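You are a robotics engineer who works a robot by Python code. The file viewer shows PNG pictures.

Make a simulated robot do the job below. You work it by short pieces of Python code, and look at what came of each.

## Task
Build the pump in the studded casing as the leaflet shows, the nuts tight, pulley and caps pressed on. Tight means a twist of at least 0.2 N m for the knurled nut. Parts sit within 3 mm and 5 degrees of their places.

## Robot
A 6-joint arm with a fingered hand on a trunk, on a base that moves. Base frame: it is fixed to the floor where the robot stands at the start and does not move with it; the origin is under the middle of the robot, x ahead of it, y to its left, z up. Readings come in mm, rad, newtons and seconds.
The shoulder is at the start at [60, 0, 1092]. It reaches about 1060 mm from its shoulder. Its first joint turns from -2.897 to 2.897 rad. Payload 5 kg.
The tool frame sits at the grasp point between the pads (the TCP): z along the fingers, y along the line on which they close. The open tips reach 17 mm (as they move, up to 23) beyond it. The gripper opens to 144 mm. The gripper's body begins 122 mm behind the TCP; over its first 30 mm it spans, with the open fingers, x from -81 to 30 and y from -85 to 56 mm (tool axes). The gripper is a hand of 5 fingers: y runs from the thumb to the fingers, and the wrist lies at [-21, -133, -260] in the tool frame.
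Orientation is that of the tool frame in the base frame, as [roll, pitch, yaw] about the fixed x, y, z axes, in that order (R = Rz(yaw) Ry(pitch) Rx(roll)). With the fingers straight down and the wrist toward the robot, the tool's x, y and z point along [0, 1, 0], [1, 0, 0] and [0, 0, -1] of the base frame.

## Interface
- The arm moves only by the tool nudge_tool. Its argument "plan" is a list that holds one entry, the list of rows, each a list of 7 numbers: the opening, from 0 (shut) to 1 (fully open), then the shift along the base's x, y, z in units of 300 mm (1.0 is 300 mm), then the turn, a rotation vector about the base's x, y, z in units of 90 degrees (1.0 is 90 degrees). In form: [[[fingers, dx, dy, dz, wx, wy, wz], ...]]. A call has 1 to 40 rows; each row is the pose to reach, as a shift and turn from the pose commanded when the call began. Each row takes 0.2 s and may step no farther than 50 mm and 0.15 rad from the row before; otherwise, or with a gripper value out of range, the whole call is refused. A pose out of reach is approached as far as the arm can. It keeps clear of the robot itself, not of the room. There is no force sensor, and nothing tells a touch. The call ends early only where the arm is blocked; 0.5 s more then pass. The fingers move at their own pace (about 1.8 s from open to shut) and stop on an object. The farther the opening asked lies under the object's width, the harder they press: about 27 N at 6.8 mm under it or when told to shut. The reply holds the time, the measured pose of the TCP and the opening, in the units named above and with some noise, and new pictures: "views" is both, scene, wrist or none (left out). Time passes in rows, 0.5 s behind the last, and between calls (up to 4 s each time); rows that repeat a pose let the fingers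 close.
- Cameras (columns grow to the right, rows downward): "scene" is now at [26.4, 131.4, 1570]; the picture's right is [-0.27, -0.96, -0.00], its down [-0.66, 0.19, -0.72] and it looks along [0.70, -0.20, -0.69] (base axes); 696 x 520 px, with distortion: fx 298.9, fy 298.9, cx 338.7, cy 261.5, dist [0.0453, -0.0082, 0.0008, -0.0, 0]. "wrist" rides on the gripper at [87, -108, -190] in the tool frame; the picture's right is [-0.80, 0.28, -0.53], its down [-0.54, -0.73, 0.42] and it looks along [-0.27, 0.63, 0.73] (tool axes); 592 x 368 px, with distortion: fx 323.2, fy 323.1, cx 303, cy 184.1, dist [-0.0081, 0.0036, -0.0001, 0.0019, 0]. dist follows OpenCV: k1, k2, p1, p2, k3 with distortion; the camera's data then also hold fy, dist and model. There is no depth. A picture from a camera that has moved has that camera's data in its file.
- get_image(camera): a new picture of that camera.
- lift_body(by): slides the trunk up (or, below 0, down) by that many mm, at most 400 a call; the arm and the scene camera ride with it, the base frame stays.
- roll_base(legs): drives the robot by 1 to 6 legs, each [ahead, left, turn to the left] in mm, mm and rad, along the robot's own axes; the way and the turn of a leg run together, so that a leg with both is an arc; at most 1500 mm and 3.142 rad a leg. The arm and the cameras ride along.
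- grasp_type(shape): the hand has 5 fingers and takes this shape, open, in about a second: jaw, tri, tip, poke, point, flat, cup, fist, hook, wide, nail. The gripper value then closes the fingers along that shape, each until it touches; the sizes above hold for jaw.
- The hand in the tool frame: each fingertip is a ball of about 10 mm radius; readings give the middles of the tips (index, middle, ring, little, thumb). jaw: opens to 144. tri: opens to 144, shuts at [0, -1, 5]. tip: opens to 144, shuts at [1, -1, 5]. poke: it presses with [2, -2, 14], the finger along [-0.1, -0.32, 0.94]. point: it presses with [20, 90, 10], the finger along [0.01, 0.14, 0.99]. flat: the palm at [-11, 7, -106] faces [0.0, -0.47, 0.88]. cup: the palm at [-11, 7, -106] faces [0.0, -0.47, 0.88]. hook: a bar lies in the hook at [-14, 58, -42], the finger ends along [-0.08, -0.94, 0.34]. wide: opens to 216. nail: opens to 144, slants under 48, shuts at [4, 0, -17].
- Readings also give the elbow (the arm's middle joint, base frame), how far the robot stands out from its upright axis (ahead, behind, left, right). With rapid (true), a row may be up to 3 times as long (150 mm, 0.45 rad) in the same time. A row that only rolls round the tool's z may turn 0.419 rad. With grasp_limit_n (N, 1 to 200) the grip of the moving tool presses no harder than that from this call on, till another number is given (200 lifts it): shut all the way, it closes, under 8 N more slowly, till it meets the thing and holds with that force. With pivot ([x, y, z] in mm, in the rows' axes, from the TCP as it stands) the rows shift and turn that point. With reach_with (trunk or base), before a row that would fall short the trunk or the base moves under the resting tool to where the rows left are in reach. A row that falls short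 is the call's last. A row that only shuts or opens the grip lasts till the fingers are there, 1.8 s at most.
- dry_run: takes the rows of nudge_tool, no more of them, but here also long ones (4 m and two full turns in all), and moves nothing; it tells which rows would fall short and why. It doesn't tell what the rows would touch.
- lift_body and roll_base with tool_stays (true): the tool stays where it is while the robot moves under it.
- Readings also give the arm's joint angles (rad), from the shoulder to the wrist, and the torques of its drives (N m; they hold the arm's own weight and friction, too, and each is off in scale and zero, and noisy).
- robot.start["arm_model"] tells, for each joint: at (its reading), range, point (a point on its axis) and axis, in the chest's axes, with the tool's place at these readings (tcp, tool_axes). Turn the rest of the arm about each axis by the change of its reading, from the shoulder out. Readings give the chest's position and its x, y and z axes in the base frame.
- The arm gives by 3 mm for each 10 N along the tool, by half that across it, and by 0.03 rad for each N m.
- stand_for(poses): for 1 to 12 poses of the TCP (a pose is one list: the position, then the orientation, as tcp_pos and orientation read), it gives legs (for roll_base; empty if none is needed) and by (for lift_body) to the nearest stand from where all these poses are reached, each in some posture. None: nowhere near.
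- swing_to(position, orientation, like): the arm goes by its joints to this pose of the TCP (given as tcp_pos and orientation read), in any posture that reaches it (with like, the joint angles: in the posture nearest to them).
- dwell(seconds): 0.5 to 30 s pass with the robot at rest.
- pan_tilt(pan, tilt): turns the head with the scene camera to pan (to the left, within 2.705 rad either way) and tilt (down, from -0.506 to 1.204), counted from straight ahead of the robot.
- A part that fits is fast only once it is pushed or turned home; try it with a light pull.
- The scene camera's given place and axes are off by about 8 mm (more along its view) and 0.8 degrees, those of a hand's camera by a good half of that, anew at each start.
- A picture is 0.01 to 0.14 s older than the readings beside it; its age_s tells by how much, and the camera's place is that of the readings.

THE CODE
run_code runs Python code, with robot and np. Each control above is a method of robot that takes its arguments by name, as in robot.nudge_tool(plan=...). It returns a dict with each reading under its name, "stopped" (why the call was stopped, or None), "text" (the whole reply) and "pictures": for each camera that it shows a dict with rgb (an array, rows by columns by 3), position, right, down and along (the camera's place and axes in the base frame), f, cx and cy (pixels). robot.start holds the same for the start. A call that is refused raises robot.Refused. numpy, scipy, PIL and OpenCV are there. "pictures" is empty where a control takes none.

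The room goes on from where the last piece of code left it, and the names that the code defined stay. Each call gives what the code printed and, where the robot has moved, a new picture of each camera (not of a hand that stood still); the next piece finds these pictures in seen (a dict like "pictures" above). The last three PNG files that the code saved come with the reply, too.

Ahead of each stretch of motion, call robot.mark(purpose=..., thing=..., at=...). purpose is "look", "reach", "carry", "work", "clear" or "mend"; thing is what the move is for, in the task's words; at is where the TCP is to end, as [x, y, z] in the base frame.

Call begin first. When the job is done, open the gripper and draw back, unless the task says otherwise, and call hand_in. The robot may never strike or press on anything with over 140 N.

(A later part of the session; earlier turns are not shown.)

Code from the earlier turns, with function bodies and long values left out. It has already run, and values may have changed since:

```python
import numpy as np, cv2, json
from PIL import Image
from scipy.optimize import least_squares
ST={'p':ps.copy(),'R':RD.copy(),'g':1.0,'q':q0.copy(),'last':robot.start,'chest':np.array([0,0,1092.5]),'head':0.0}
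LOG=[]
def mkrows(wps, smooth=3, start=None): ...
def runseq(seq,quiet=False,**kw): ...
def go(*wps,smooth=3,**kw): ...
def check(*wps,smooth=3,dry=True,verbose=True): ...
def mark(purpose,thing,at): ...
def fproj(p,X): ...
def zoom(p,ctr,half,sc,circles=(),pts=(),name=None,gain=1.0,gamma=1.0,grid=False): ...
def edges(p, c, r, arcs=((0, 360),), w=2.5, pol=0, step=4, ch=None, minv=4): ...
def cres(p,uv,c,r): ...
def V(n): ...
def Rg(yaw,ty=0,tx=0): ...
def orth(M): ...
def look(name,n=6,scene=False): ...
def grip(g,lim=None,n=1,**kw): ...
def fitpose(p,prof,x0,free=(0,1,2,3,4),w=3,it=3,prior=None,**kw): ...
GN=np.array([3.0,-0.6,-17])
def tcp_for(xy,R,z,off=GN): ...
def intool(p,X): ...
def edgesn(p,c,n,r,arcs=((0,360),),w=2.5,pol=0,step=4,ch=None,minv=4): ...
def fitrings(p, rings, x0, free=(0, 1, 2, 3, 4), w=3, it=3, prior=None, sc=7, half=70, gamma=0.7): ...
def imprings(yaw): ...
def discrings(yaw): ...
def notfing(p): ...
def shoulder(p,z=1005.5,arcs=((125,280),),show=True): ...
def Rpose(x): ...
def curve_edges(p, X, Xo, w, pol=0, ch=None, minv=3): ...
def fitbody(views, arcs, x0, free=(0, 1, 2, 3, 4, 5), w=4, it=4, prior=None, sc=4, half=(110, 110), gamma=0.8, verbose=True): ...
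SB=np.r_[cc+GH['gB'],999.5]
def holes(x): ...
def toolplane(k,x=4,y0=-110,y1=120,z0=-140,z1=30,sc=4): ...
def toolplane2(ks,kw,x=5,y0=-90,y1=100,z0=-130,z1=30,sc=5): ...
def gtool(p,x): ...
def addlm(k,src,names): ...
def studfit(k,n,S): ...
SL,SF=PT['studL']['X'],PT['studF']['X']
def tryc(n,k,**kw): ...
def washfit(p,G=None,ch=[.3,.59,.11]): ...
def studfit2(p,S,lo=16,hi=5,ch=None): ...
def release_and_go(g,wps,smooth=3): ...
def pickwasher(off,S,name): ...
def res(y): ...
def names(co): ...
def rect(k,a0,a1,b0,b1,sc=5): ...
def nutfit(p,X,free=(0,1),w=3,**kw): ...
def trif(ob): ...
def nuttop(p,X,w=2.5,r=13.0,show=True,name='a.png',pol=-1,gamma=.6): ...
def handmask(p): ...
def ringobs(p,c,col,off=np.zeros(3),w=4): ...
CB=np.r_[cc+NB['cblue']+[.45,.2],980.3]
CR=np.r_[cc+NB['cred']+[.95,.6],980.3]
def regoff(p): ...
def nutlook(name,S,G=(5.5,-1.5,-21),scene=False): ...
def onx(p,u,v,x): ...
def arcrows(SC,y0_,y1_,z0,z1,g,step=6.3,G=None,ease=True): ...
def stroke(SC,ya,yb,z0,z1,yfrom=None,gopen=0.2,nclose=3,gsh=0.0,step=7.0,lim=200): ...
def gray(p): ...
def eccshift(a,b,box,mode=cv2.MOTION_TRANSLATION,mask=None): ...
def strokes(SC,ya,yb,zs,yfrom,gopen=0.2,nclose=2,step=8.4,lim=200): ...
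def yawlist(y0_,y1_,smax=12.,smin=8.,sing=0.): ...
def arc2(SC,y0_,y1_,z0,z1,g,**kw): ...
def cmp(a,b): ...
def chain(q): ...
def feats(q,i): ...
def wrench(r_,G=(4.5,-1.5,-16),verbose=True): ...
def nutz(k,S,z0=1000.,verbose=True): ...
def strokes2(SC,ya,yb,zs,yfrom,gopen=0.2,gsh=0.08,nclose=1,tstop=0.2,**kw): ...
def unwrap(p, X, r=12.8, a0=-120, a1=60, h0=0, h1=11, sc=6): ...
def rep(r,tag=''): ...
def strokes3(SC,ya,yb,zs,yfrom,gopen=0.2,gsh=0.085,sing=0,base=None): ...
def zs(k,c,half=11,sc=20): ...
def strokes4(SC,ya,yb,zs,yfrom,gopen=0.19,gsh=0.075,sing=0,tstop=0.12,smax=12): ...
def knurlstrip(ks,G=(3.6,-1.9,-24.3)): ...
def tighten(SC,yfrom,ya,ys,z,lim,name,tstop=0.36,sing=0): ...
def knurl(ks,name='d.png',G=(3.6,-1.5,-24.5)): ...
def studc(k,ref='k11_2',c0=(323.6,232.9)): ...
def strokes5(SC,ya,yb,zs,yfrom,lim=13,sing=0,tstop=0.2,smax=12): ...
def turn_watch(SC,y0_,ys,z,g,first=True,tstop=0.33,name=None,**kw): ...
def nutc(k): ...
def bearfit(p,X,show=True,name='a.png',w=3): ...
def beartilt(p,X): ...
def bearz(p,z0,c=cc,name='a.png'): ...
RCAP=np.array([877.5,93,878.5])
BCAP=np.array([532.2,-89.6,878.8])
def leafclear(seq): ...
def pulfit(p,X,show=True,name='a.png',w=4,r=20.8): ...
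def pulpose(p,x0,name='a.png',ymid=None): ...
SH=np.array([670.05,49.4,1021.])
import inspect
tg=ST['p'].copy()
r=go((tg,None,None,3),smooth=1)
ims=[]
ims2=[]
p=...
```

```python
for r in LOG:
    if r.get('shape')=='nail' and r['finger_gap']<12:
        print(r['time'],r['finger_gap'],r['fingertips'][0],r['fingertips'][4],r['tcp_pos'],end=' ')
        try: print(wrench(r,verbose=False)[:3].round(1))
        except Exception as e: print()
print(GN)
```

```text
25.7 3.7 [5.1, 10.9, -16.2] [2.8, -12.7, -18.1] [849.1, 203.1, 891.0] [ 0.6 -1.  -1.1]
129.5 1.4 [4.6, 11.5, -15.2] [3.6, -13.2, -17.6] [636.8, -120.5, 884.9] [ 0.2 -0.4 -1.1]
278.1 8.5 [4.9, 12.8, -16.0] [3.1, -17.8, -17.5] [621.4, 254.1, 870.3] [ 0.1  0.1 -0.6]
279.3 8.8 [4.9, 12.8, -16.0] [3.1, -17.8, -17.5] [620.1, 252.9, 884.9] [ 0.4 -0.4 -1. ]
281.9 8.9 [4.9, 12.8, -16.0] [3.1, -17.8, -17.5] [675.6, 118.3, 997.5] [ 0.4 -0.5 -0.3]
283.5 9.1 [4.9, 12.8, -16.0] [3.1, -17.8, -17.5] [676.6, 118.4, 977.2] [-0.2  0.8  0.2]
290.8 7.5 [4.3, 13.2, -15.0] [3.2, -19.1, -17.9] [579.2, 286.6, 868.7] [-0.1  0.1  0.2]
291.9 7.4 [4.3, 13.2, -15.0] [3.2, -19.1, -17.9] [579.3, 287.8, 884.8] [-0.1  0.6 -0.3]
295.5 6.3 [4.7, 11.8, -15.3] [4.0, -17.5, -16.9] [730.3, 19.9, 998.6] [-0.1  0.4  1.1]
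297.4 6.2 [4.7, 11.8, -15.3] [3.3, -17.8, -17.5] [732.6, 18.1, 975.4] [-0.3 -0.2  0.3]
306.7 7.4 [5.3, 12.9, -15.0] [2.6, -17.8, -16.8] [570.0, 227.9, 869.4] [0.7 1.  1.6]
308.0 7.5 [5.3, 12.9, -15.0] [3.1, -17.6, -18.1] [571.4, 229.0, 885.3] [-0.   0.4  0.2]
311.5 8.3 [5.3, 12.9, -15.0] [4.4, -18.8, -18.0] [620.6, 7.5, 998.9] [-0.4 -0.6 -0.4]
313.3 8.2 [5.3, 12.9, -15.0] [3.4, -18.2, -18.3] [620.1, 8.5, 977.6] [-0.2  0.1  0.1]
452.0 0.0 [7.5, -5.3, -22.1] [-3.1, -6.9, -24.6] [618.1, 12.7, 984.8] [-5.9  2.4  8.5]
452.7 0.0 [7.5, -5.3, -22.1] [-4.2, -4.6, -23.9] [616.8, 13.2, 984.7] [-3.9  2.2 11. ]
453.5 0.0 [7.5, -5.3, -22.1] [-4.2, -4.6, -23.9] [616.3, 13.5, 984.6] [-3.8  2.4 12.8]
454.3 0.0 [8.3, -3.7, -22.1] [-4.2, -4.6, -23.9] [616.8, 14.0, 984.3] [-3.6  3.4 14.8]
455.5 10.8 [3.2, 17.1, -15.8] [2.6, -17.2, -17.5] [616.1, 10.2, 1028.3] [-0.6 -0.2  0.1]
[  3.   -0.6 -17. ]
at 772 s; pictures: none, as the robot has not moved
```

```python
p0=ST['p'].copy();R=ST['R']
P=np.array([673.6,48.4,0.])
mark('work','pulley',[673.6,48.4,1015])
seq=[(np.r_[p0[:2],994.],R,0.),(np.r_[p0[:2],997.5],R,0.),(np.r_[p0[:2],998.],R,.33),(np.r_[p0[:2],999.],R,.33)]
seq+=mkrows([(P+[0,0,1021],R,.33,9),(P+[0,0,1024],R,.04,1.0),(P+[0,0,1019],R,.04,3)],smooth=1,start=seq[-1])
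for s in seq: print(s[0].round(1),round(s[2],2))
r=runseq(seq,grasp_limit_n=200)
rep(r)
p=look('p11')
X=pulfit(p,[670,49.4,1022],name='p11.png')
print(regoff(p))
```

```text
[673.4  47.  994. ] 0.0
[673.4  47.  997.5] 0.0
[673.4  47.  998. ] 0.33
[673.4  47.  999. ] 0.33
[ 673.4   47.5 1006.3] 0.33
[ 673.5   47.9 1013.7] 0.33
[ 673.6   48.4 1021. ] 0.33
[ 673.6   48.4 1022. ] 0.23
[ 673.6   48.4 1023. ] 0.14
[ 673.6   48.4 1024. ] 0.04
[ 673.6   48.4 1021.5] 0.04
[ 673.6   48.4 1019. ] 0.04
t 777.4 stop None tcp [ 673.1   48.3 1018.8] err [-0.5 -0.1 -0.2] rerr [-0.    0.07  0.01] gap 5.7 q [-0.26  0.24  0.    1.79  0.46  0.89 -1.48] tq [  0.43 -22.19   0.35 -13.66   1.76  -0.32   0.03]
 F [-0.2 -0.2 -0.4] Tz 0.04 corr 0.03 tq7 0.03 gap 5.7 dx 0.9 [[4.8, 11.4, -16.4], [3.9, -13.1, -18.6]]
p11 given-cmd [ 0.36 -0.45 -0.35] meas-cmd [-0.5 -0.1 -0.2] tips [[4.8, 11.4, -16.4], [3.9, -13.1, -18.6]]
Traceback (most recent call last):
  File "code283", line 10, in <module>
    X=pulfit(p,[670,49.4,1022],name='p11.png')
  File "code266", line 11, in pulfit
    print('pulley',X,'tool',intool(p,X),len(E),'r',s_.x[2].round(2),round(np.median(abs(s_.fun)),2))
                                                   ^^
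UnboundLocalError: cannot access local variable 's_' where it is not associated with a value
at 777 s; pictures: scene, wrist
```

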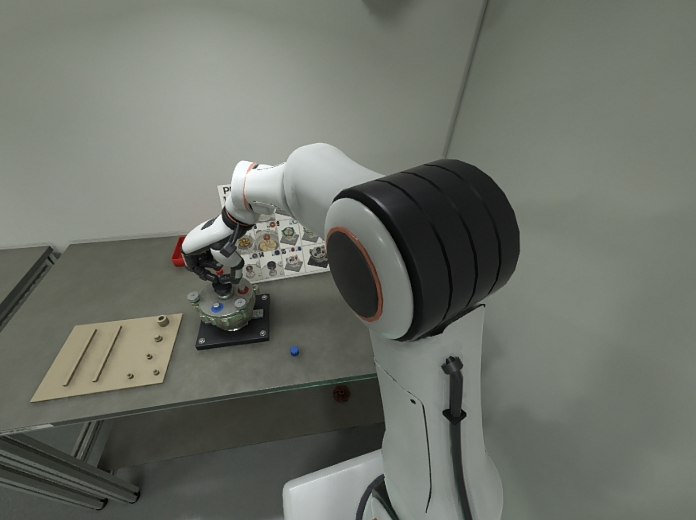

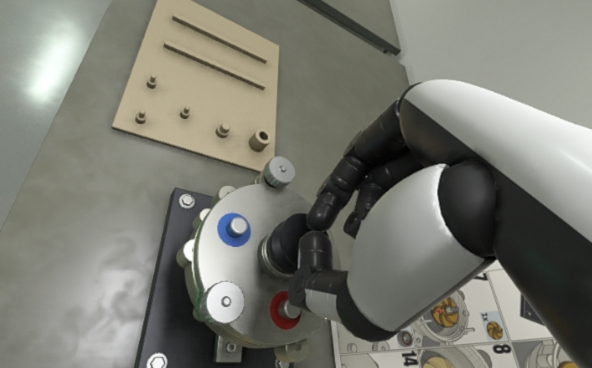

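```python
seq=mkrows([(P+[0,0,995],R,.04,4)],smooth=1)
seq+=[seq[-1]]*3
r=runseq(seq)
rep(r)
p=look('p12')
zoom(p,(305,240),50,9,gamma=.5,name='p12.png')
print(regoff(p))
```

```text
t 779.7 stop None tcp [ 675.3   51.1 1010.5] err [ 1.7  2.7 15.5] rerr [ 0.84 -0.32 -0.17] gap 7.4 q [-0.26  0.25  0.    1.81  0.5   0.86 -1.51] tq [ 2.04 -8.02  0.33 -0.99 -3.24 -0.57 -0.51]
 F [ 0.7 -9.7 24.3] Tz -0.04 corr -0.03 tq7 -0.51 gap 7.4 dx 2.8 [[6.4, 8.1, -21.4], [3.6, -6.7, -21.5]]
p12 given-cmd [ 2.1   2.74 16.62] meas-cmd [ 1.7  2.7 15.5] tips [[6.4, 8.1, -21.4], [3.6, -6.7, -21.5]]
[-2.34 -2.01  0.  ]
at 780 s; pictures: scene, wrist, p12.png
```

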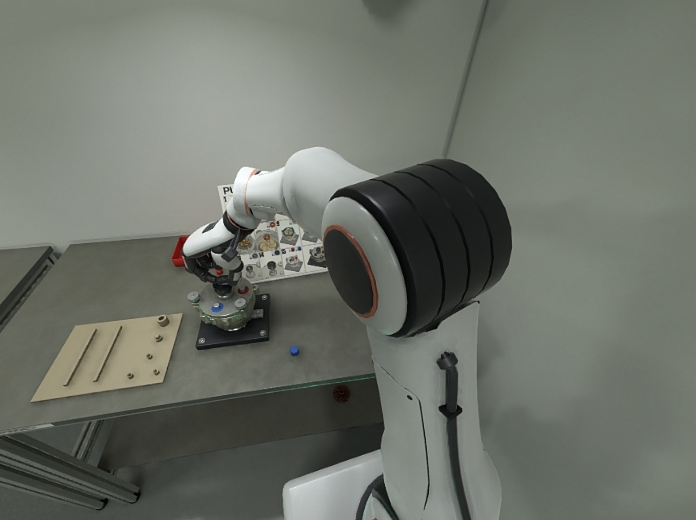

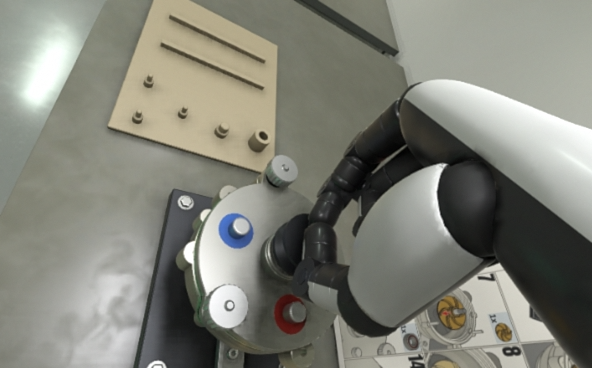

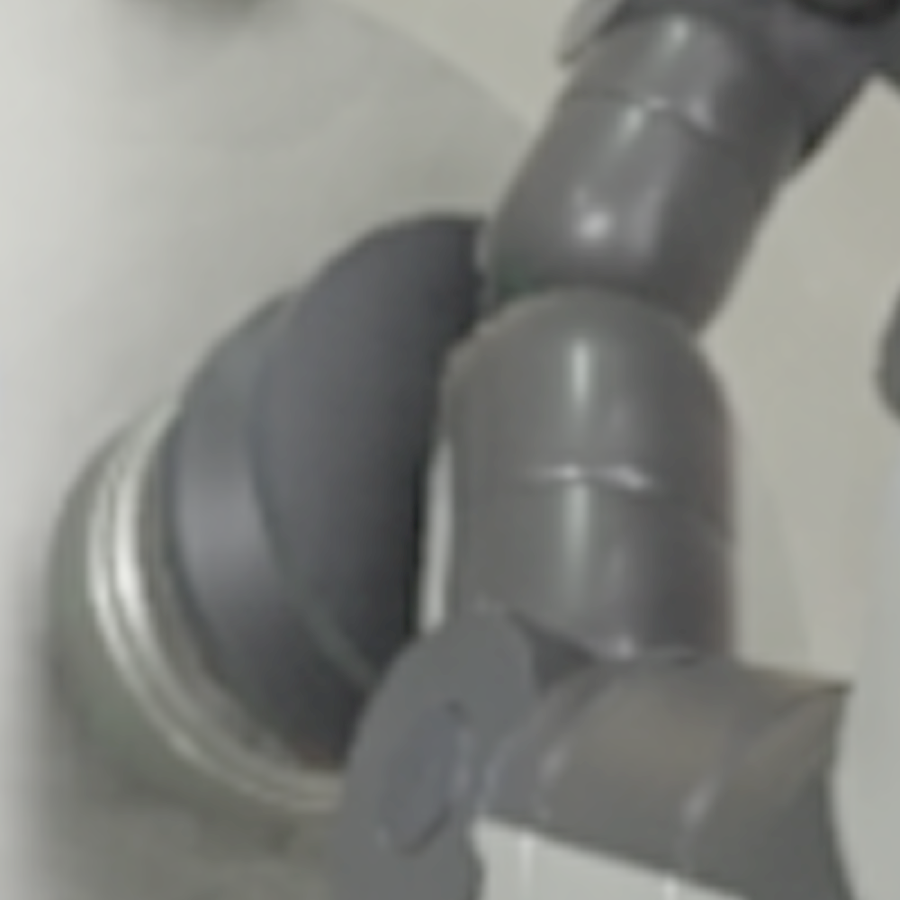

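```python
tg=np.array([668,43,1046.])
mark('clear','pulley',tg)
r=go((P+[0,0,1018],None,.04,9),(P+[0,0,1030],None,.15,12),(tg,None,.215,18),smooth=2)
rep(r)
p=look('p13',scene=True)
o=regoff(p);print(o)
X=pulfit(p,np.array([670,49.4,1022])+o,name='p13.png');print(X-o)
```

```text
t 781.5 stop None tcp [ 666.9   42.  1044.9] err [-1.1 -1.  -1.1] rerr [-0.    0.07 -0.05] gap 27.4 q [-0.25  0.19  0.    1.79  0.41  0.95 -1.46] tq [  0.1  -20.76   0.37 -14.21   1.7   -0.22   0.07]
 F [ 0.3 -0.3 -0.5] Tz 0.05 corr 0.06 tq7 0.07 gap 27.4 dx 0.9 [[3.7, 26.0, -16.0], [2.8, -26.4, -18.2]]
p13 given-cmd [-0.7  -0.66  1.75] meas-cmd [-1.1 -1.  -1.1] tips [[3.7, 26.0, -16.0], [2.8, -26.4, -18.2]]
[0.01 0.21 0.  ]
pulley [ 671.29   49.57 1022.  ] tool [-0.16  8.26 24.03] 42 r 5.35 0.08
[ 671.27   49.36 1022.  ]
at 782 s; pictures: scene, wrist, p13.png
```

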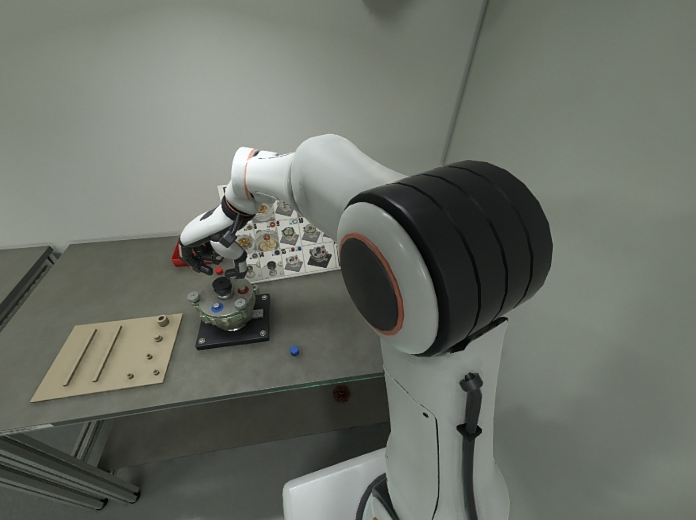

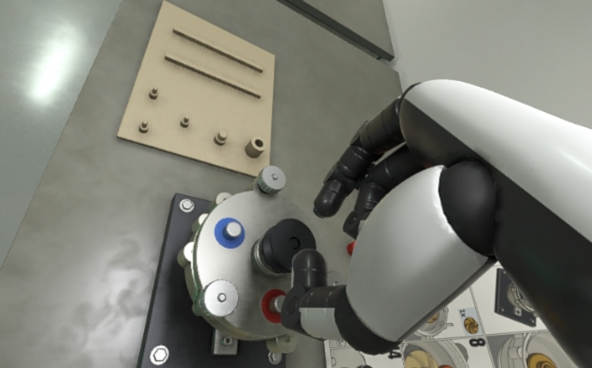

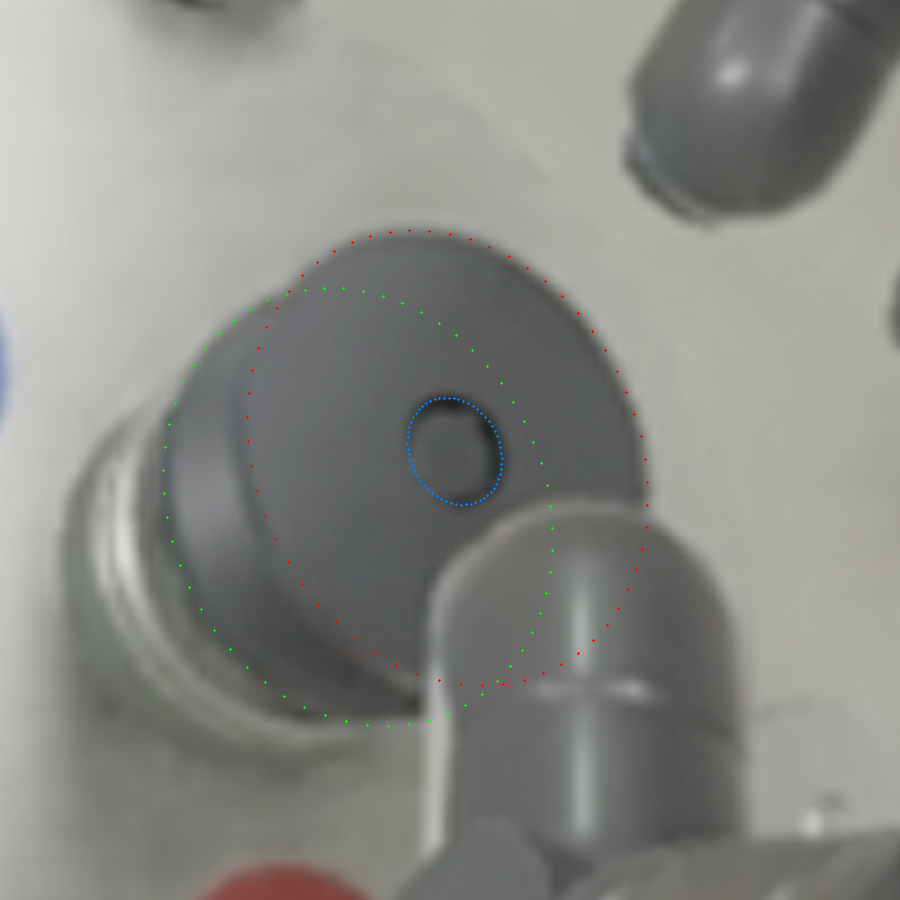

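```python
print(CB,CR,SL,SF,SB)
def cyld(X,c,r,z0,z1):
    dr=np.linalg.norm(X[:,:2]-np.array(c)[:2],axis=1)-r;dz=np.maximum(z0-X[:,2],X[:,2]-z1)
    return np.where((dr>0)&(dz>0),np.hypot(dr,dz),np.maximum(dr,dz))
def fingmodel(gap):
    h=gap/2+10.5;d=h-21
    ch=[[(3,-h-1,-18,10.5),(3,-47-d,-27,13),(3,-62-d*.7,-62,15)],[(4,h-1,-16,10),(4,38+d,-28,10),(4,62+d*.8,-45,11),(4,72,-85,13)]]
    out=[]
    for c in ch:
        c=np.array(c,float);out.append(np.vstack([np.linspace(c[i],c[i+1],8) for i in range(len(c)-1)]))
    return out
def capclear(C,yaw,z,gap,tx=0):
    R=Rg(yaw,0,tx);t=tcp_for(C,R,z,(3.7,-1.3,-15));res={}
    for nm,F in zip('TI',fingmodel(gap)):
        X=F[:,:3]@R.T+t
        for on,(c,r,z0,z1) in dict(pul=(SH,21,1005.5,1023),boss=(SH,18.5,980,1000),L=(SL,13,980,999.5),F=(SF,13,980,999.5),B=(SB,13,980,999.5),cb=(CB,10.5,980,997),cr=(CR,10.5,980,997)).items():
            if np.linalg.norm(np.array(c)[:2]-np.array(C)[:2])<1: continue
            d=min((cyld(X+[0,0,dz],c,r,z0,z1)-F[:,3]).min() for dz in (0,5,10,15,20,30))
            if d<12: res[nm+on]=round(d,1)
    return res
for C,nm in ((CB,'blue'),(CR,'red')):
    for yaw in (15,25,30,35,40,45,50,60):
        print(nm,yaw,capclear(C,yaw,974,20),'| open',capclear(C,yaw,974,30))
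```

```text
[633.42  69.08 980.3 ] [672.98   7.36 980.3 ] [672.21 120.43 999.73] [618.62  13.35 999.03] [725.63  18.9  999.5 ]
blue 15 {'Ipul': np.float64(-2.8), 'Iboss': np.float64(-0.3)} | open {'Ipul': np.float64(-2.8), 'Iboss': np.float64(-0.3)}
blue 25 {'Ipul': np.float64(2.1), 'Iboss': np.float64(4.6), 'IL': np.float64(10.4)} | open {'Ipul': np.float64(2.1), 'Iboss': np.float64(4.6), 'IL': np.float64(9.3)}
blue 30 {'Ipul': np.float64(4.2), 'Iboss': np.float64(6.7), 'IL': np.float64(6.9)} | open {'Ipul': np.float64(4.3), 'Iboss': np.float64(6.8), 'IL': np.float64(5.4)}
blue 35 {'TF': np.float64(10.0), 'Ipul': np.float64(6.0), 'Iboss': np.float64(8.5), 'IL': np.float64(4.0)} | open {'TF': np.float64(10.4), 'Ipul': np.float64(6.6), 'Iboss': np.float64(9.1), 'IL': np.float64(2.1)}
blue 40 {'TF': np.float64(6.1), 'Ipul': np.float64(7.8), 'Iboss': np.float64(10.3), 'IL': np.float64(1.7)} | open {'TF': np.float64(6.3), 'Ipul': np.float64(8.7), 'Iboss': np.float64(11.2), 'IL': np.float64(-0.6)}
blue 45 {'TF': np.float64(2.2), 'Ipul': np.float64(9.6), 'IL': np.float64(0.3)} | open {'TF': np.float64(1.9), 'Ipul': np.float64(10.9), 'IL': np.float64(-2.2)}
blue 50 {'TF': np.float64(-1.6), 'Ipul': np.float64(11.3), 'IL': np.float64(-0.6)} | open {'TF': np.float64(-2.4), 'IL': np.float64(-3.2)}
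blue 60 {'TF': np.float64(-8.5), 'IL': np.float64(0.1)} | open {'TF': np.float64(-10.6), 'IL': np.float64(-2.4)}
red 15 {'TF': np.float64(-4.0), 'IB': np.float64(-6.6)} | open {'TF': np.float64(-4.7), 'IB': np.float64(-9.2)}
red 25 {'TF': np.float64(3.7), 'Ipul': np.float64(9.0), 'Iboss': np.float64(11.5), 'IB': np.float64(-4.5)} | open {'TF': np.float64(3.9), 'Ipul': np.float64(9.9), 'IB': np.float64(-7.0)}
red 30 {'TF': np.float64(7.7), 'Ipul': np.float64(7.1), 'Iboss': np.float64(9.6), 'IB': np.float64(-2.6)} | open {'TF': np.float64(8.1), 'Ipul': np.float64(7.7), 'Iboss': np.float64(10.2), 'IB': np.float64(-4.5)}
red 35 {'TF': np.float64(11.6), 'Ipul': np.float64(5.3), 'Iboss': np.float64(7.8), 'IB': np.float64(0.1)} | open {'Ipul': np.float64(5.5), 'Iboss': np.float64(8.0), 'IB': np.float64(-1.1)}
red 40 {'Ipul': np.float64(3.3), 'Iboss': np.float64(5.8), 'IB': np.float64(3.3)} | open {'Ipul': np.float64(3.3), 'Iboss': np.float64(5.8), 'IB': np.float64(2.5)}
red 45 {'Ipul': np.float64(0.9), 'Iboss': np.float64(3.4), 'IB': np.float64(6.8)} | open {'Ipul': np.float64(0.9), 'Iboss': np.float64(3.4), 'IB': np.float64(6.2)}
red 50 {'Ipul': np.float64(-1.6), 'Iboss': np.float64(0.9), 'IB': np.float64(10.3)} | open {'Ipul': np.float64(-1.6), 'Iboss': np.float64(0.9), 'IB': np.float64(9.9)}
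red 60 {'Ipul': np.float64(-7.4), 'Iboss': np.float64(-4.9)} | open {'Ipul': np.float64(-7.4), 'Iboss': np.float64(-4.9)}
at 782 s; pictures: none, as the robot has not moved
```

```python
R=Rg(62)
print(BCAP,RCAP)
tB=tcp_for(BCAP,R,892,(3.7,-1.3,-15));print(tB)
wps=[(np.array([570,-60,1035.]),R,.215,45),(tB+[0,0,70],R,.215,45),(tB,R,.215,30)]
Q=check(*wps)
print(leafclear(mkrows(wps)))
print(Rg(0,10,0).round(2),Rg(0,0,10).round(2))
```

```text
[532.2 -89.6 878.8] [877.5  93.  878.5]
[536.08 -90.79 892.  ]
rows 11 maxerr 0.0 qend [ 0.03  0.05  0.    2.4   0.86  0.77 -2.16] min|q6| 0.77 maxdq [0.05 0.07 0.   0.09 0.08 0.05 0.1 ]
every row is in reach
fingertips at the last pose, as now bent (base frame): [[545.0, -66.0, 908.0], [543.0, -102.0, 959.0], [561.0, -116.0, 971.0], [575.0, -126.0, 980.0], [520.0, -112.0, 910.0]]
(190, (array([ 660.,   34., 1045.]), array([ -70.,   80., -100.])))
[[ 0.    1.    0.  ]
 [ 0.98  0.    0.17]
 [ 0.17  0.   -0.98]] [[ 0.    0.98 -0.17]
 [ 1.    0.    0.  ]
 [ 0.   -0.17 -0.98]]
at 782 s; pictures: scene, wrist
```

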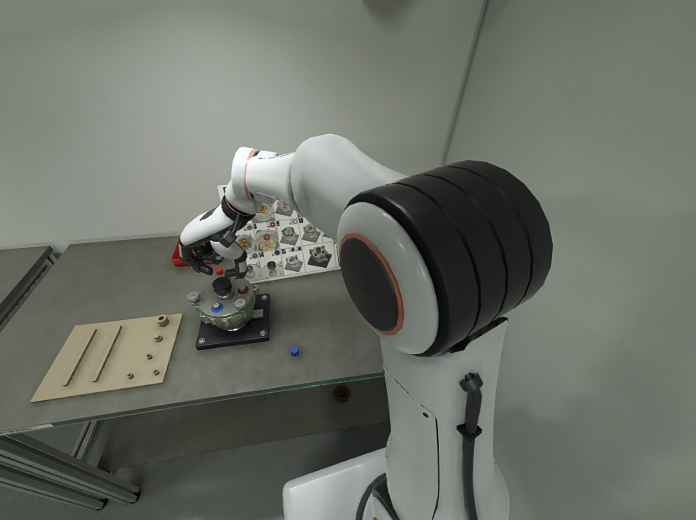

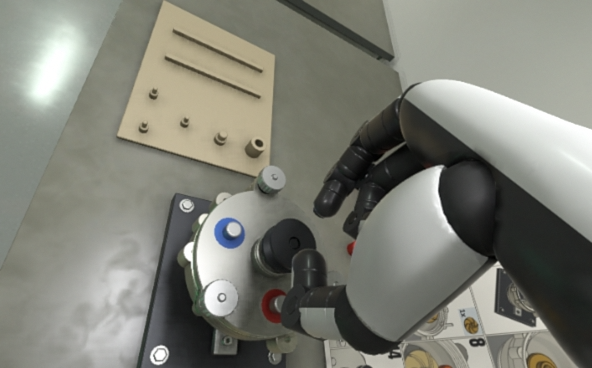

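```python
mark('reach','blue cap',[tB[0],tB[1],856.5])
r=go(*wps)
p=look('q1',scene=True)
zoom(p,BCAP,45,10,circles=[(BCAP,10.4),(BCAP-[0,0,16.5],10.4)],gamma=.6,name='q1.png')
```

```text
t 784.8 stop None tcp [534.5 -90.2 892.7] err [-1.58  0.59  0.7 ] rerr [-0.    0.07 -0.05] gap 27.5 q [ 0.03  0.06  0.    2.39  0.85  0.78 -2.16] tq [  0.15 -14.51   0.32 -10.54   1.44   1.5    0.02]
q1 given-cmd [-0.81 -1.46  0.1 ] meas-cmd [-1.58  0.59  0.7 ] tips [[3.7, 26.0, -16.0], [2.8, -26.4, -18.2]]
at 785 s; pictures: scene, wrist, q1.png
```

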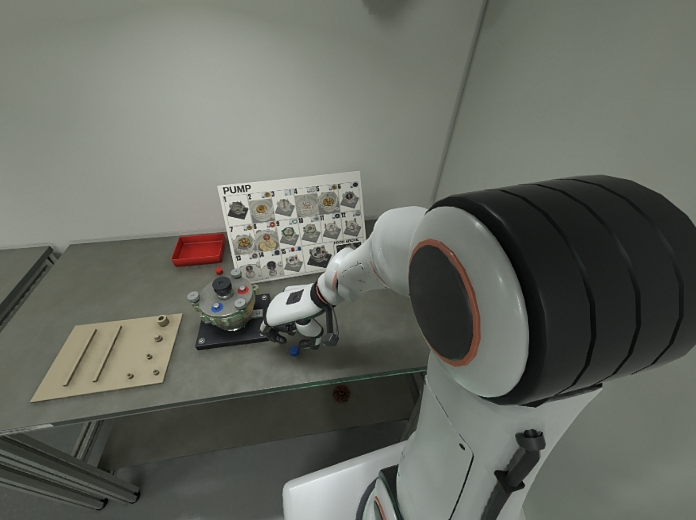

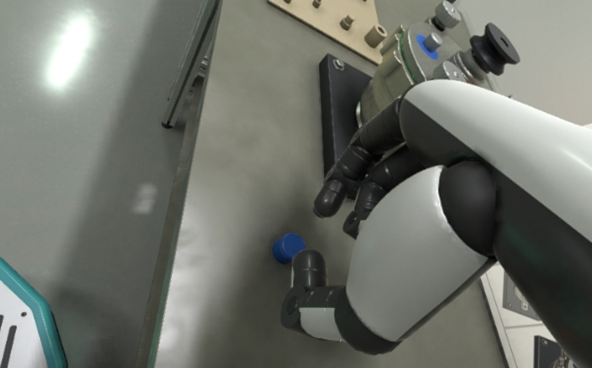

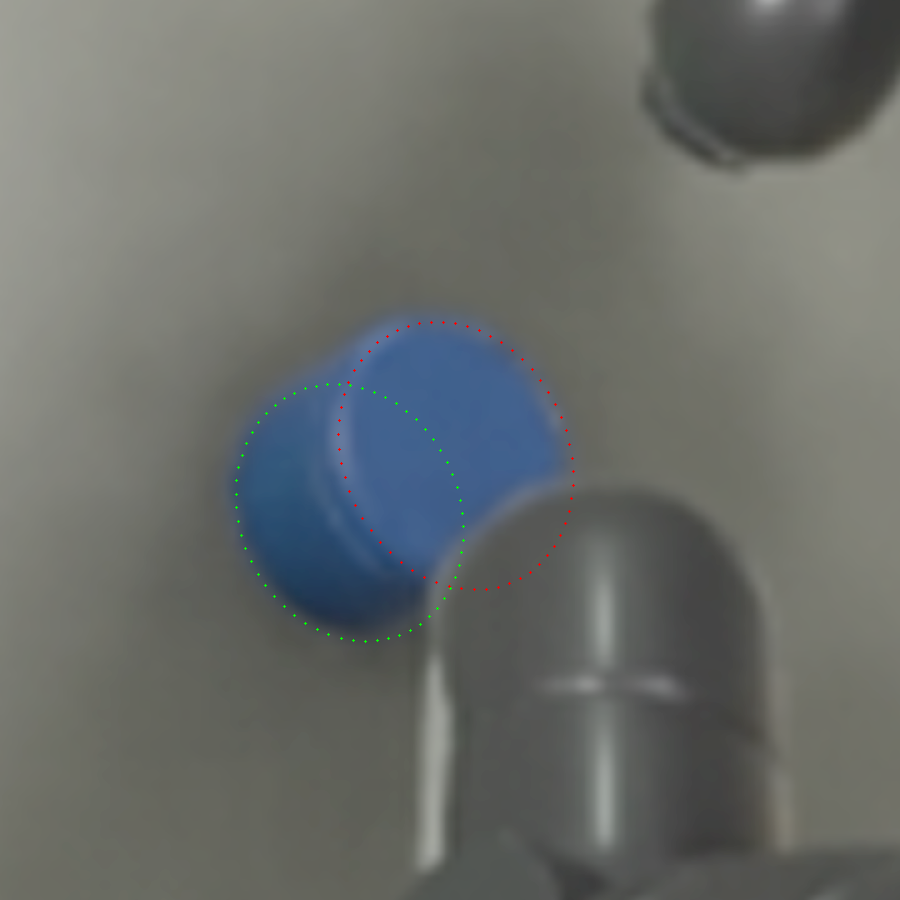

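```python
def capmask(p,col):
    im=p['rgb'].astype(float)
    if col=='b': return (im[...,2]-im[...,0])/(im.sum(2)/3+15)
    return (im[...,0]-im[...,2])/(im.sum(2)/3+15)
from scipy.ndimage import map_coordinates
from scipy.spatial import ConvexHull
def capsil(p,X,r=10.4,h=16.3,n=None,rt=None):
    a=np.radians(np.arange(0,360,4.));n=np.array([0,0,1.]) if n is None else n
    e1=np.cross([0,1.,0],n);e1/=np.linalg.norm(e1);e2=np.cross(n,e1)
    ring=np.outer(np.cos(a),e1)+np.outer(np.sin(a),e2)
    uv=fproj(p,np.vstack([X+ring*(r-.8),X-n*.8+ring*r,X-n*h+ring*r]))
    return uv[ConvexHull(uv).vertices]
def polyd(P,E):
    A=P;B=np.roll(P,-1,0);d=B-A;nn=np.c_[d[:,1],-d[:,0]]/np.linalg.norm(d,axis=1)[:,None]
    return ((E[:,None,:]-A[None])*nn[None]).sum(2).max(1)
def capedges(p,X,col,half=26):
    m=capmask(p,col);u,v=fproj(p,np.array(X)-[0,0,8]);E=[]
    for a in np.radians(np.arange(0,360,5.)):
        t=np.arange(4,half,.2);val=map_coordinates(m,[v+t*np.sin(a),u+t*np.cos(a)],order=1)
        inside=np.median(val[:20]);out=np.median(val[-15:]);
        if inside-out<.25: continue
        k=np.where(val<out+.42*(inside-out))[0]
        if len(k): E.append([u+t[k[0]]*np.cos(a),v+t[k[0]]*np.sin(a)])
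    return np.array(E)
def capfit(p,X,col,name='cf.png',freez=False,r=10.4,sel=None):
    X=np.array(X,float);E=capedges(p,X,col);ok=notfing(p)(E)
    if sel is not None: ok=sel(E)
    E=E[ok]
    if freez: f=lambda y:polyd(capsil(p,y[:3],r),E);x0=X
    else: f=lambda y:polyd(capsil(p,np.r_[y[:2],X[2]],y[2]),E);x0=[*X[:2],r]
    s=least_squares(f,x0,loss='cauchy',f_scale=.3)
    if freez: X=s.x
    else: X=np.r_[s.x[:2],X[2]];r=s.x[2]
    print('cap',X,'r',round(r,2),'tool',intool(p,X),len(E),round(np.median(abs(s.fun)),2))
    if name: zoom(p,X-[0,0,8],40,11,circles=[(X,r),(X-[0,0,16.3],r)],pts=list(E),gamma=.6,name=name)
    return X
Xb=capfit(p,BCAP,'b')
zoom(p,(480,55),45,10,gamma=.6,circles=[((670,49.4,1022.5),20.8),((670,49.4,1006.2),20.8),((670,49.4,1000.3),14),((670,49.4,994),18.5)],name='side.png');
```

```text
cap [531.92 -88.85 878.8 ] r 10.57 tool [ 3.79  0.36 13.55] 53 0.16
at 785 s; pictures: cf.png, side.png
```

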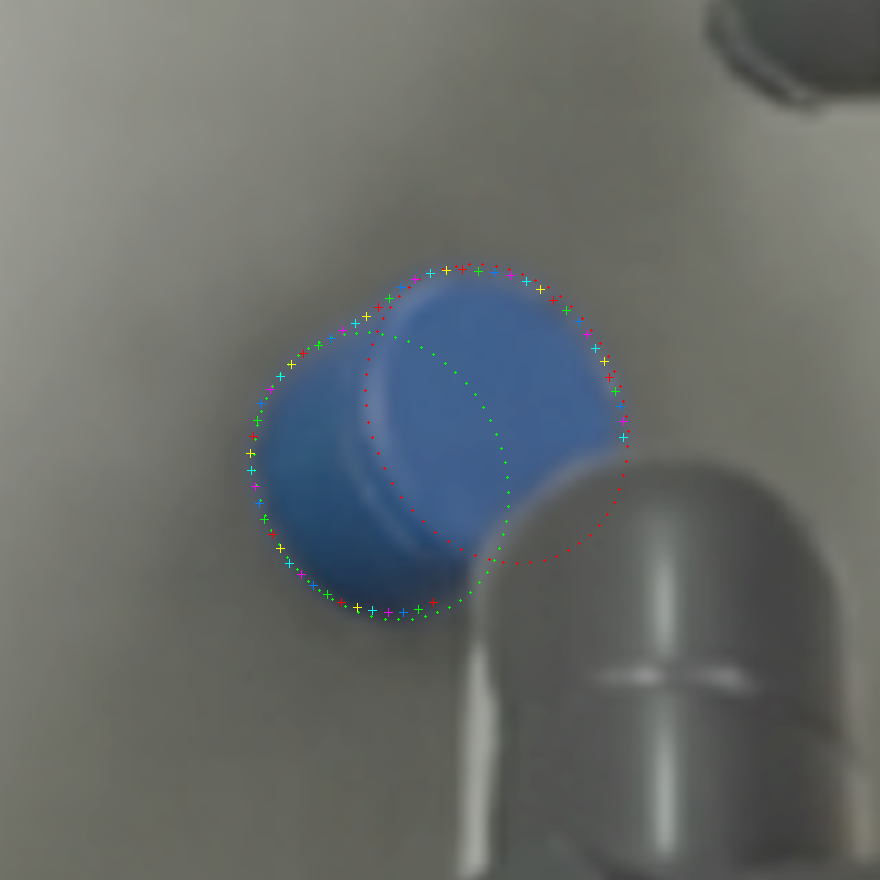

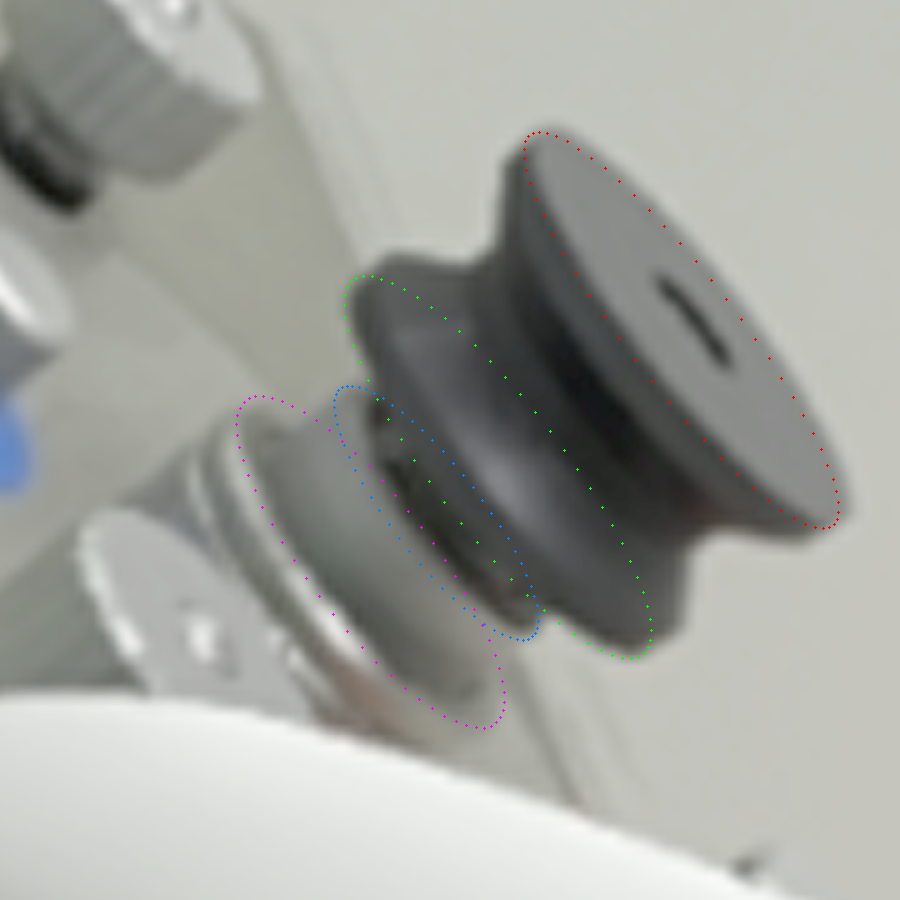

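```python
tg=ST['p'].copy();tg[:2]+=[-0.5,0.9];tg[2]=856.5
r=go((tg+[0,0,8],None,None,14),(tg,None,None,4),smooth=1)
rep(r)
p=look('q2')
Xb=capfit(p,Xb,'b',name='q2.png')
```

```text
t 785.9 stop None tcp [535.6 -91.2 856.4] err [ 0.02 -1.31 -0.1 ] rerr [-0.    0.07 -0.05] gap 27.5 q [ 0.02  0.14  0.    2.41  0.99  0.72 -2.3 ] tq [  0.69 -15.9    0.12  -9.14   1.31   1.75   0.01]
 F [-0.6 -0.7 -0.7] Tz 0.05 corr 0.04 tq7 0.01 gap 27.5 dx 0.9 [[3.7, 26.0, -16.0], [2.8, -26.4, -18.2]]
q2 given-cmd [-0.42 -0.03  1.41] meas-cmd [ 0.02 -1.31 -0.1 ] tips [[3.7, 26.0, -16.0], [2.8, -26.4, -18.2]]
cap [532.65 -89.79 878.8 ] r 10.78 tool [  2.84  -0.71 -21.91] 52 0.16
at 786 s; pictures: scene, wrist, q2.png
```

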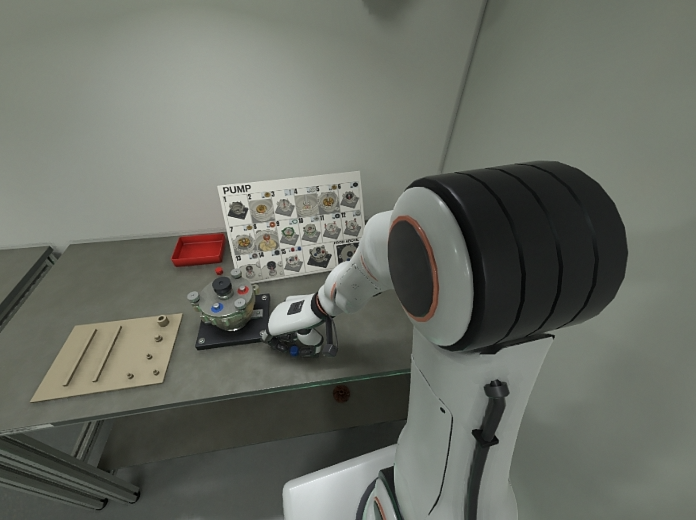

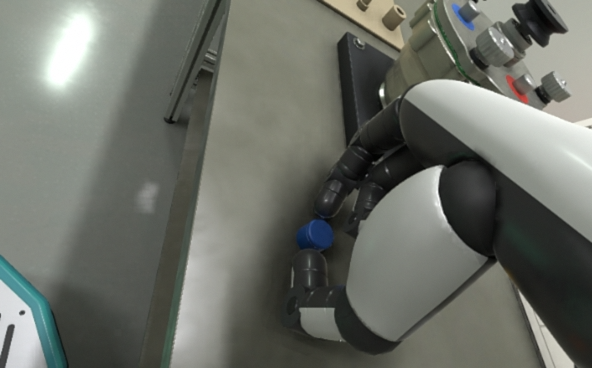

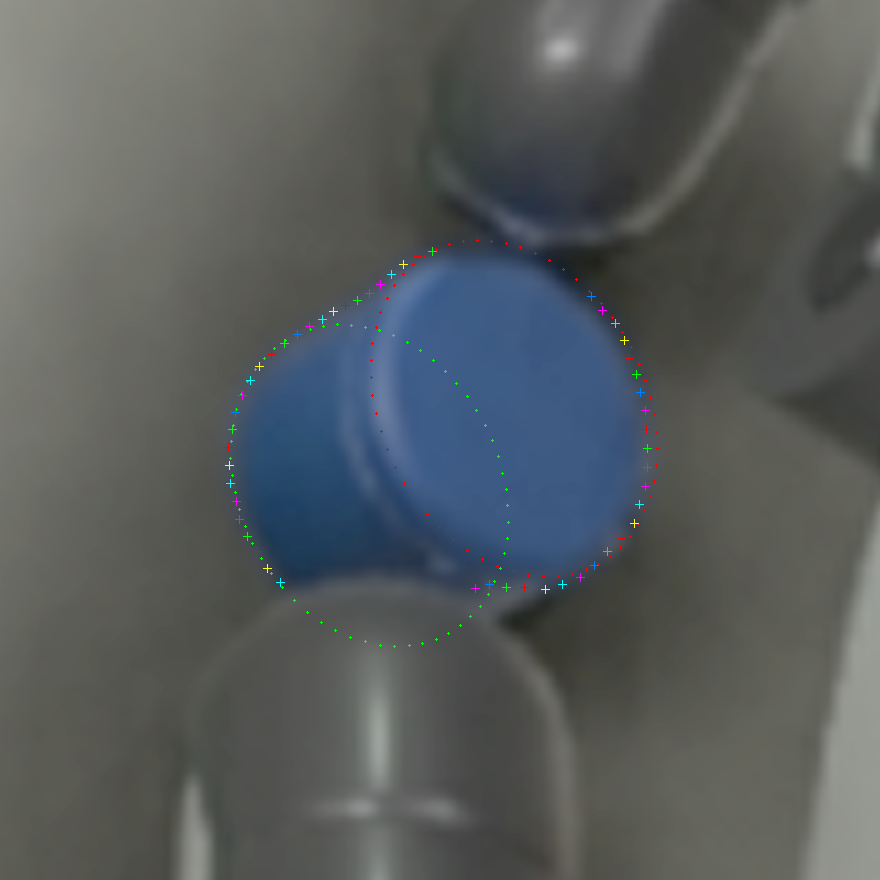

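```python
r=grip(0,10,5);rep(r)
tg=ST['p'].copy()
mark('carry','blue cap',[636,68,975])
r=go((tg+[0,0,6],None,None,3),(tg+[0,0,30],None,None,8),smooth=1)
rep(r)
p=look('q3')
Xb=capfit(p,Xb+[0,0,30+r['tcp_pos'][2]-ST['p'][2]],'b',name='q3.png')
```

```text
t 787.8 stop None tcp [535.5 -91.2 856.8] err [-0.08 -1.31  0.3 ] rerr [ 0.11  0.01 -0.05] gap 17.1 q [ 0.02  0.14  0.    2.41  0.99  0.72 -2.3 ] tq [  0.22 -15.26   0.37  -9.53   1.21   1.89   0.03]
 F [-0.2 -0.  -0.6] Tz 0.02 corr 0.01 tq7 0.03 gap 17.1 dx 1.4 [[4.3, 17.6, -16.9], [2.9, -18.8, -19.8]]
t 789.3 stop None tcp [535.1 -89.3 887. ] err [-0.48  0.59  0.5 ] rerr [ 0.05 -0.09 -0.05] gap 17.1 q [ 0.02  0.07  0.    2.4   0.88  0.76 -2.18] tq [ -0.04 -14.81   0.29 -10.25   1.3    1.44   0.02]
 F [-0.2  0.2  0.2] Tz 0.01 corr 0.00 tq7 0.02 gap 17.1 dx 1.4 [[4.3, 17.6, -16.9], [2.9, -18.8, -19.8]]
q3 given-cmd [-1.61  0.02  0.82] meas-cmd [-0.48  0.59  0.5 ] tips [[4.3, 17.6, -16.9], [2.9, -18.8, -19.8]]
cap [532.96 -87.95 909.3 ] r 10.64 tool [  2.48   0.59 -22.32] 29 0.09
at 789 s; pictures: scene, wrist, q3.png
```

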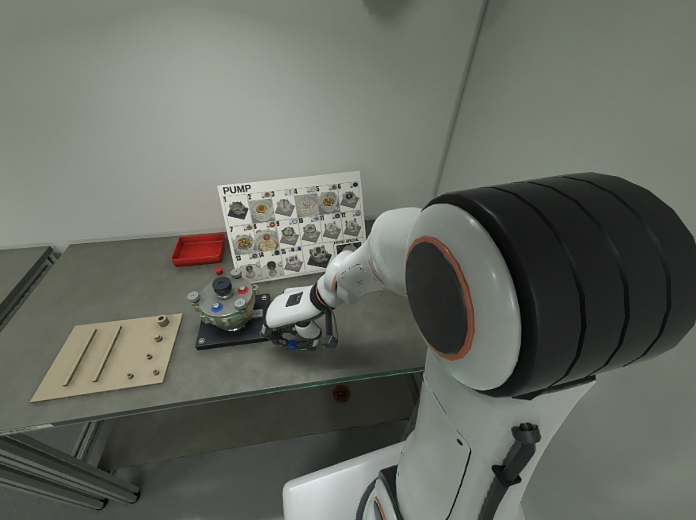

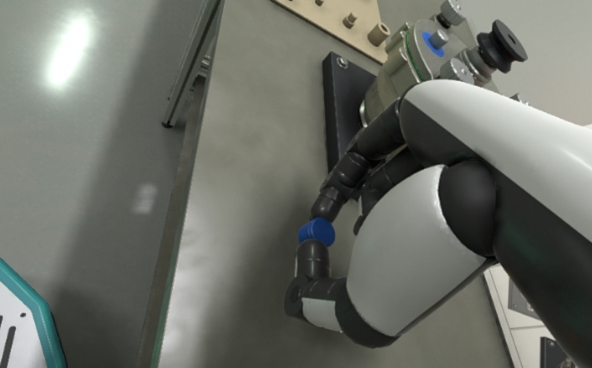

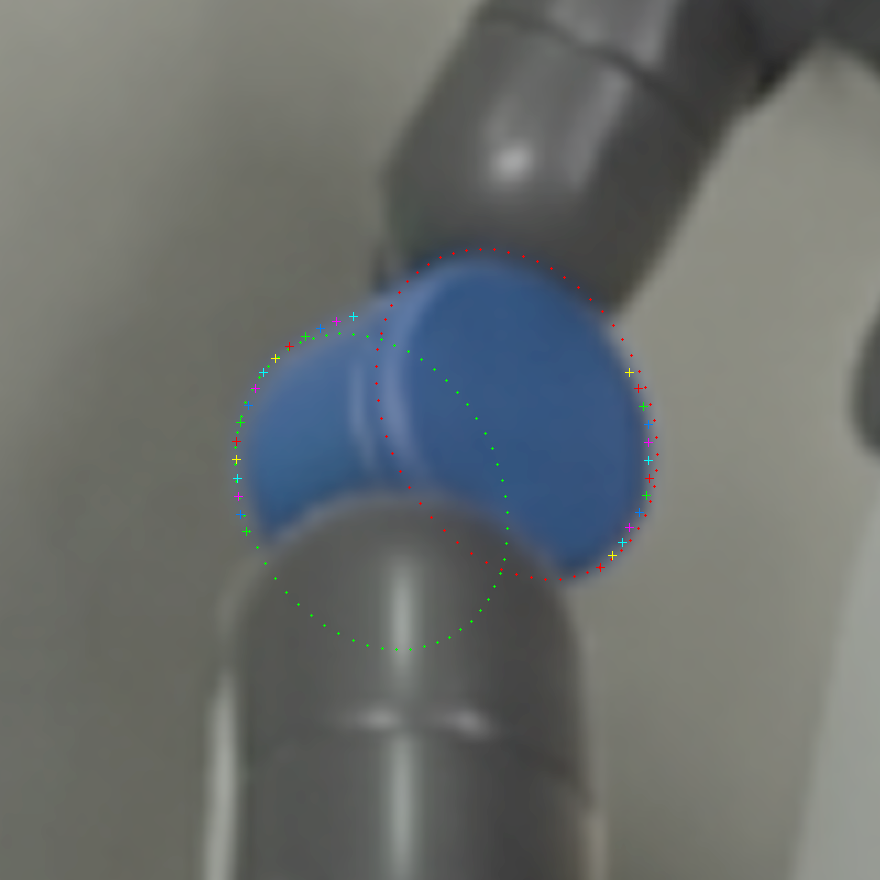

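```python
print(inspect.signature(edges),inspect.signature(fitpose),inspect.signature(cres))
a=zoom(V('w:q2'),(315,236),24,18,gamma=.55,gain=1.5,grid=True);b=zoom(V('w:q3'),(315,236),24,18,gamma=.55,gain=1.5,grid=True)
Image.fromarray(np.hstack([a,b])).save('cmp2.png')
```

```text
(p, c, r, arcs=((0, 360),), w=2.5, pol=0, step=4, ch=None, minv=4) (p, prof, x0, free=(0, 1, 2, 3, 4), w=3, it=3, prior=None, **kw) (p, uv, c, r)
at 789 s; pictures: cmp2.png
```

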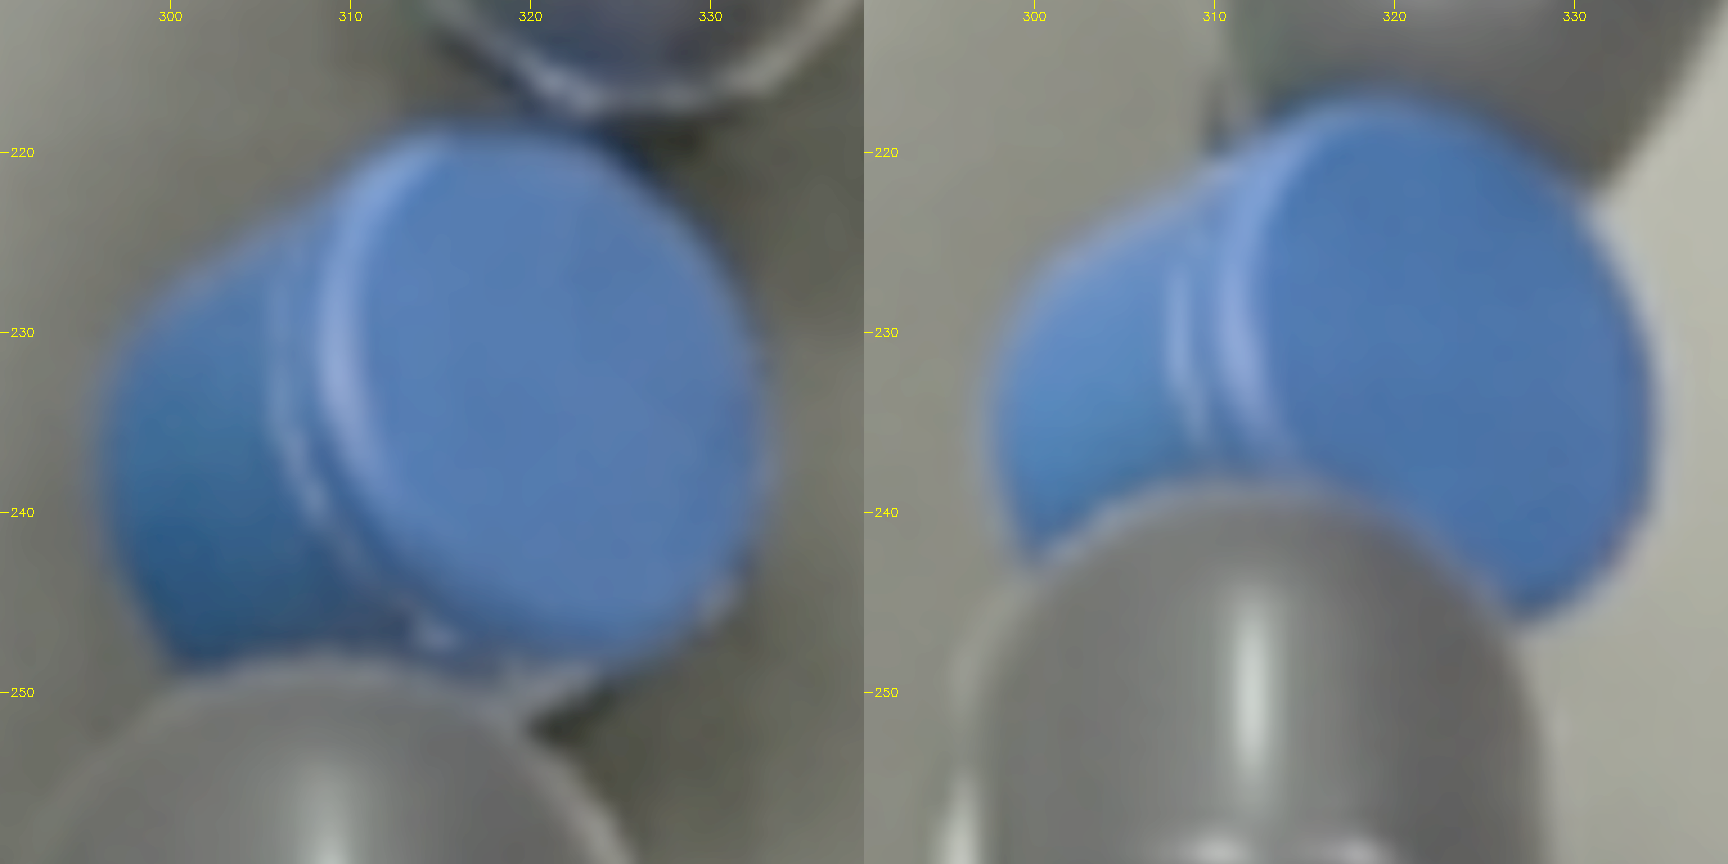

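```python
R=Rg(32)
offB=(2.9,0.1,-6)
tN=tcp_for(CB,R,992,offB);print(tN)
wps=[(np.array([540,-70,1005.]),None,None,42),(np.array([600,55,1018.]),R,None,42),(tN+[0,0,18],R,None,25),(tN,R,None,9)]
Q=check(*wps,dry=False)
r=go(*wps)
rep(r)
p=look('q4')
o=regoff(p);print(o)
Xb=capfit(p,np.array(r['tcp_pos'])+R@[2.5,.6,-22.3],'b',name='q4.png')
```

```text
[634.87  65.97 992.  ]
rows 13 maxerr 0.0 qend [-0.45  0.08  0.    2.06  0.09  0.42 -0.38] min|q6| 0.42 maxdq [0.11 0.07 0.   0.05 0.18 0.15 0.4 ]
t 792.3 stop None tcp [633.4  67.1 992.6] err [-1.47  1.13  0.6 ] rerr [-0.22  0.03  0.21] gap 17.1 q [-0.44  0.08  0.    2.06  0.09  0.42 -0.38] tq [  0.25 -19.05   0.35 -13.74   0.3   -2.9    0.04]
 F [-0.   0.1 -0.2] Tz 0.03 corr 0.03 tq7 0.04 gap 17.1 dx 1.4 [[4.3, 17.6, -16.9], [2.9, -18.8, -19.8]]
q4 given-cmd [-0.2   0.1   1.07] meas-cmd [-1.47  1.13  0.6 ] tips [[4.3, 17.6, -16.9], [2.9, -18.8, -19.8]]
None
cap [ 633.79   68.26 1014.9 ] r 10.59 tool [  1.63   0.6  -22.31] 26 0.08
at 792 s; pictures: scene, wrist, q4.png
```

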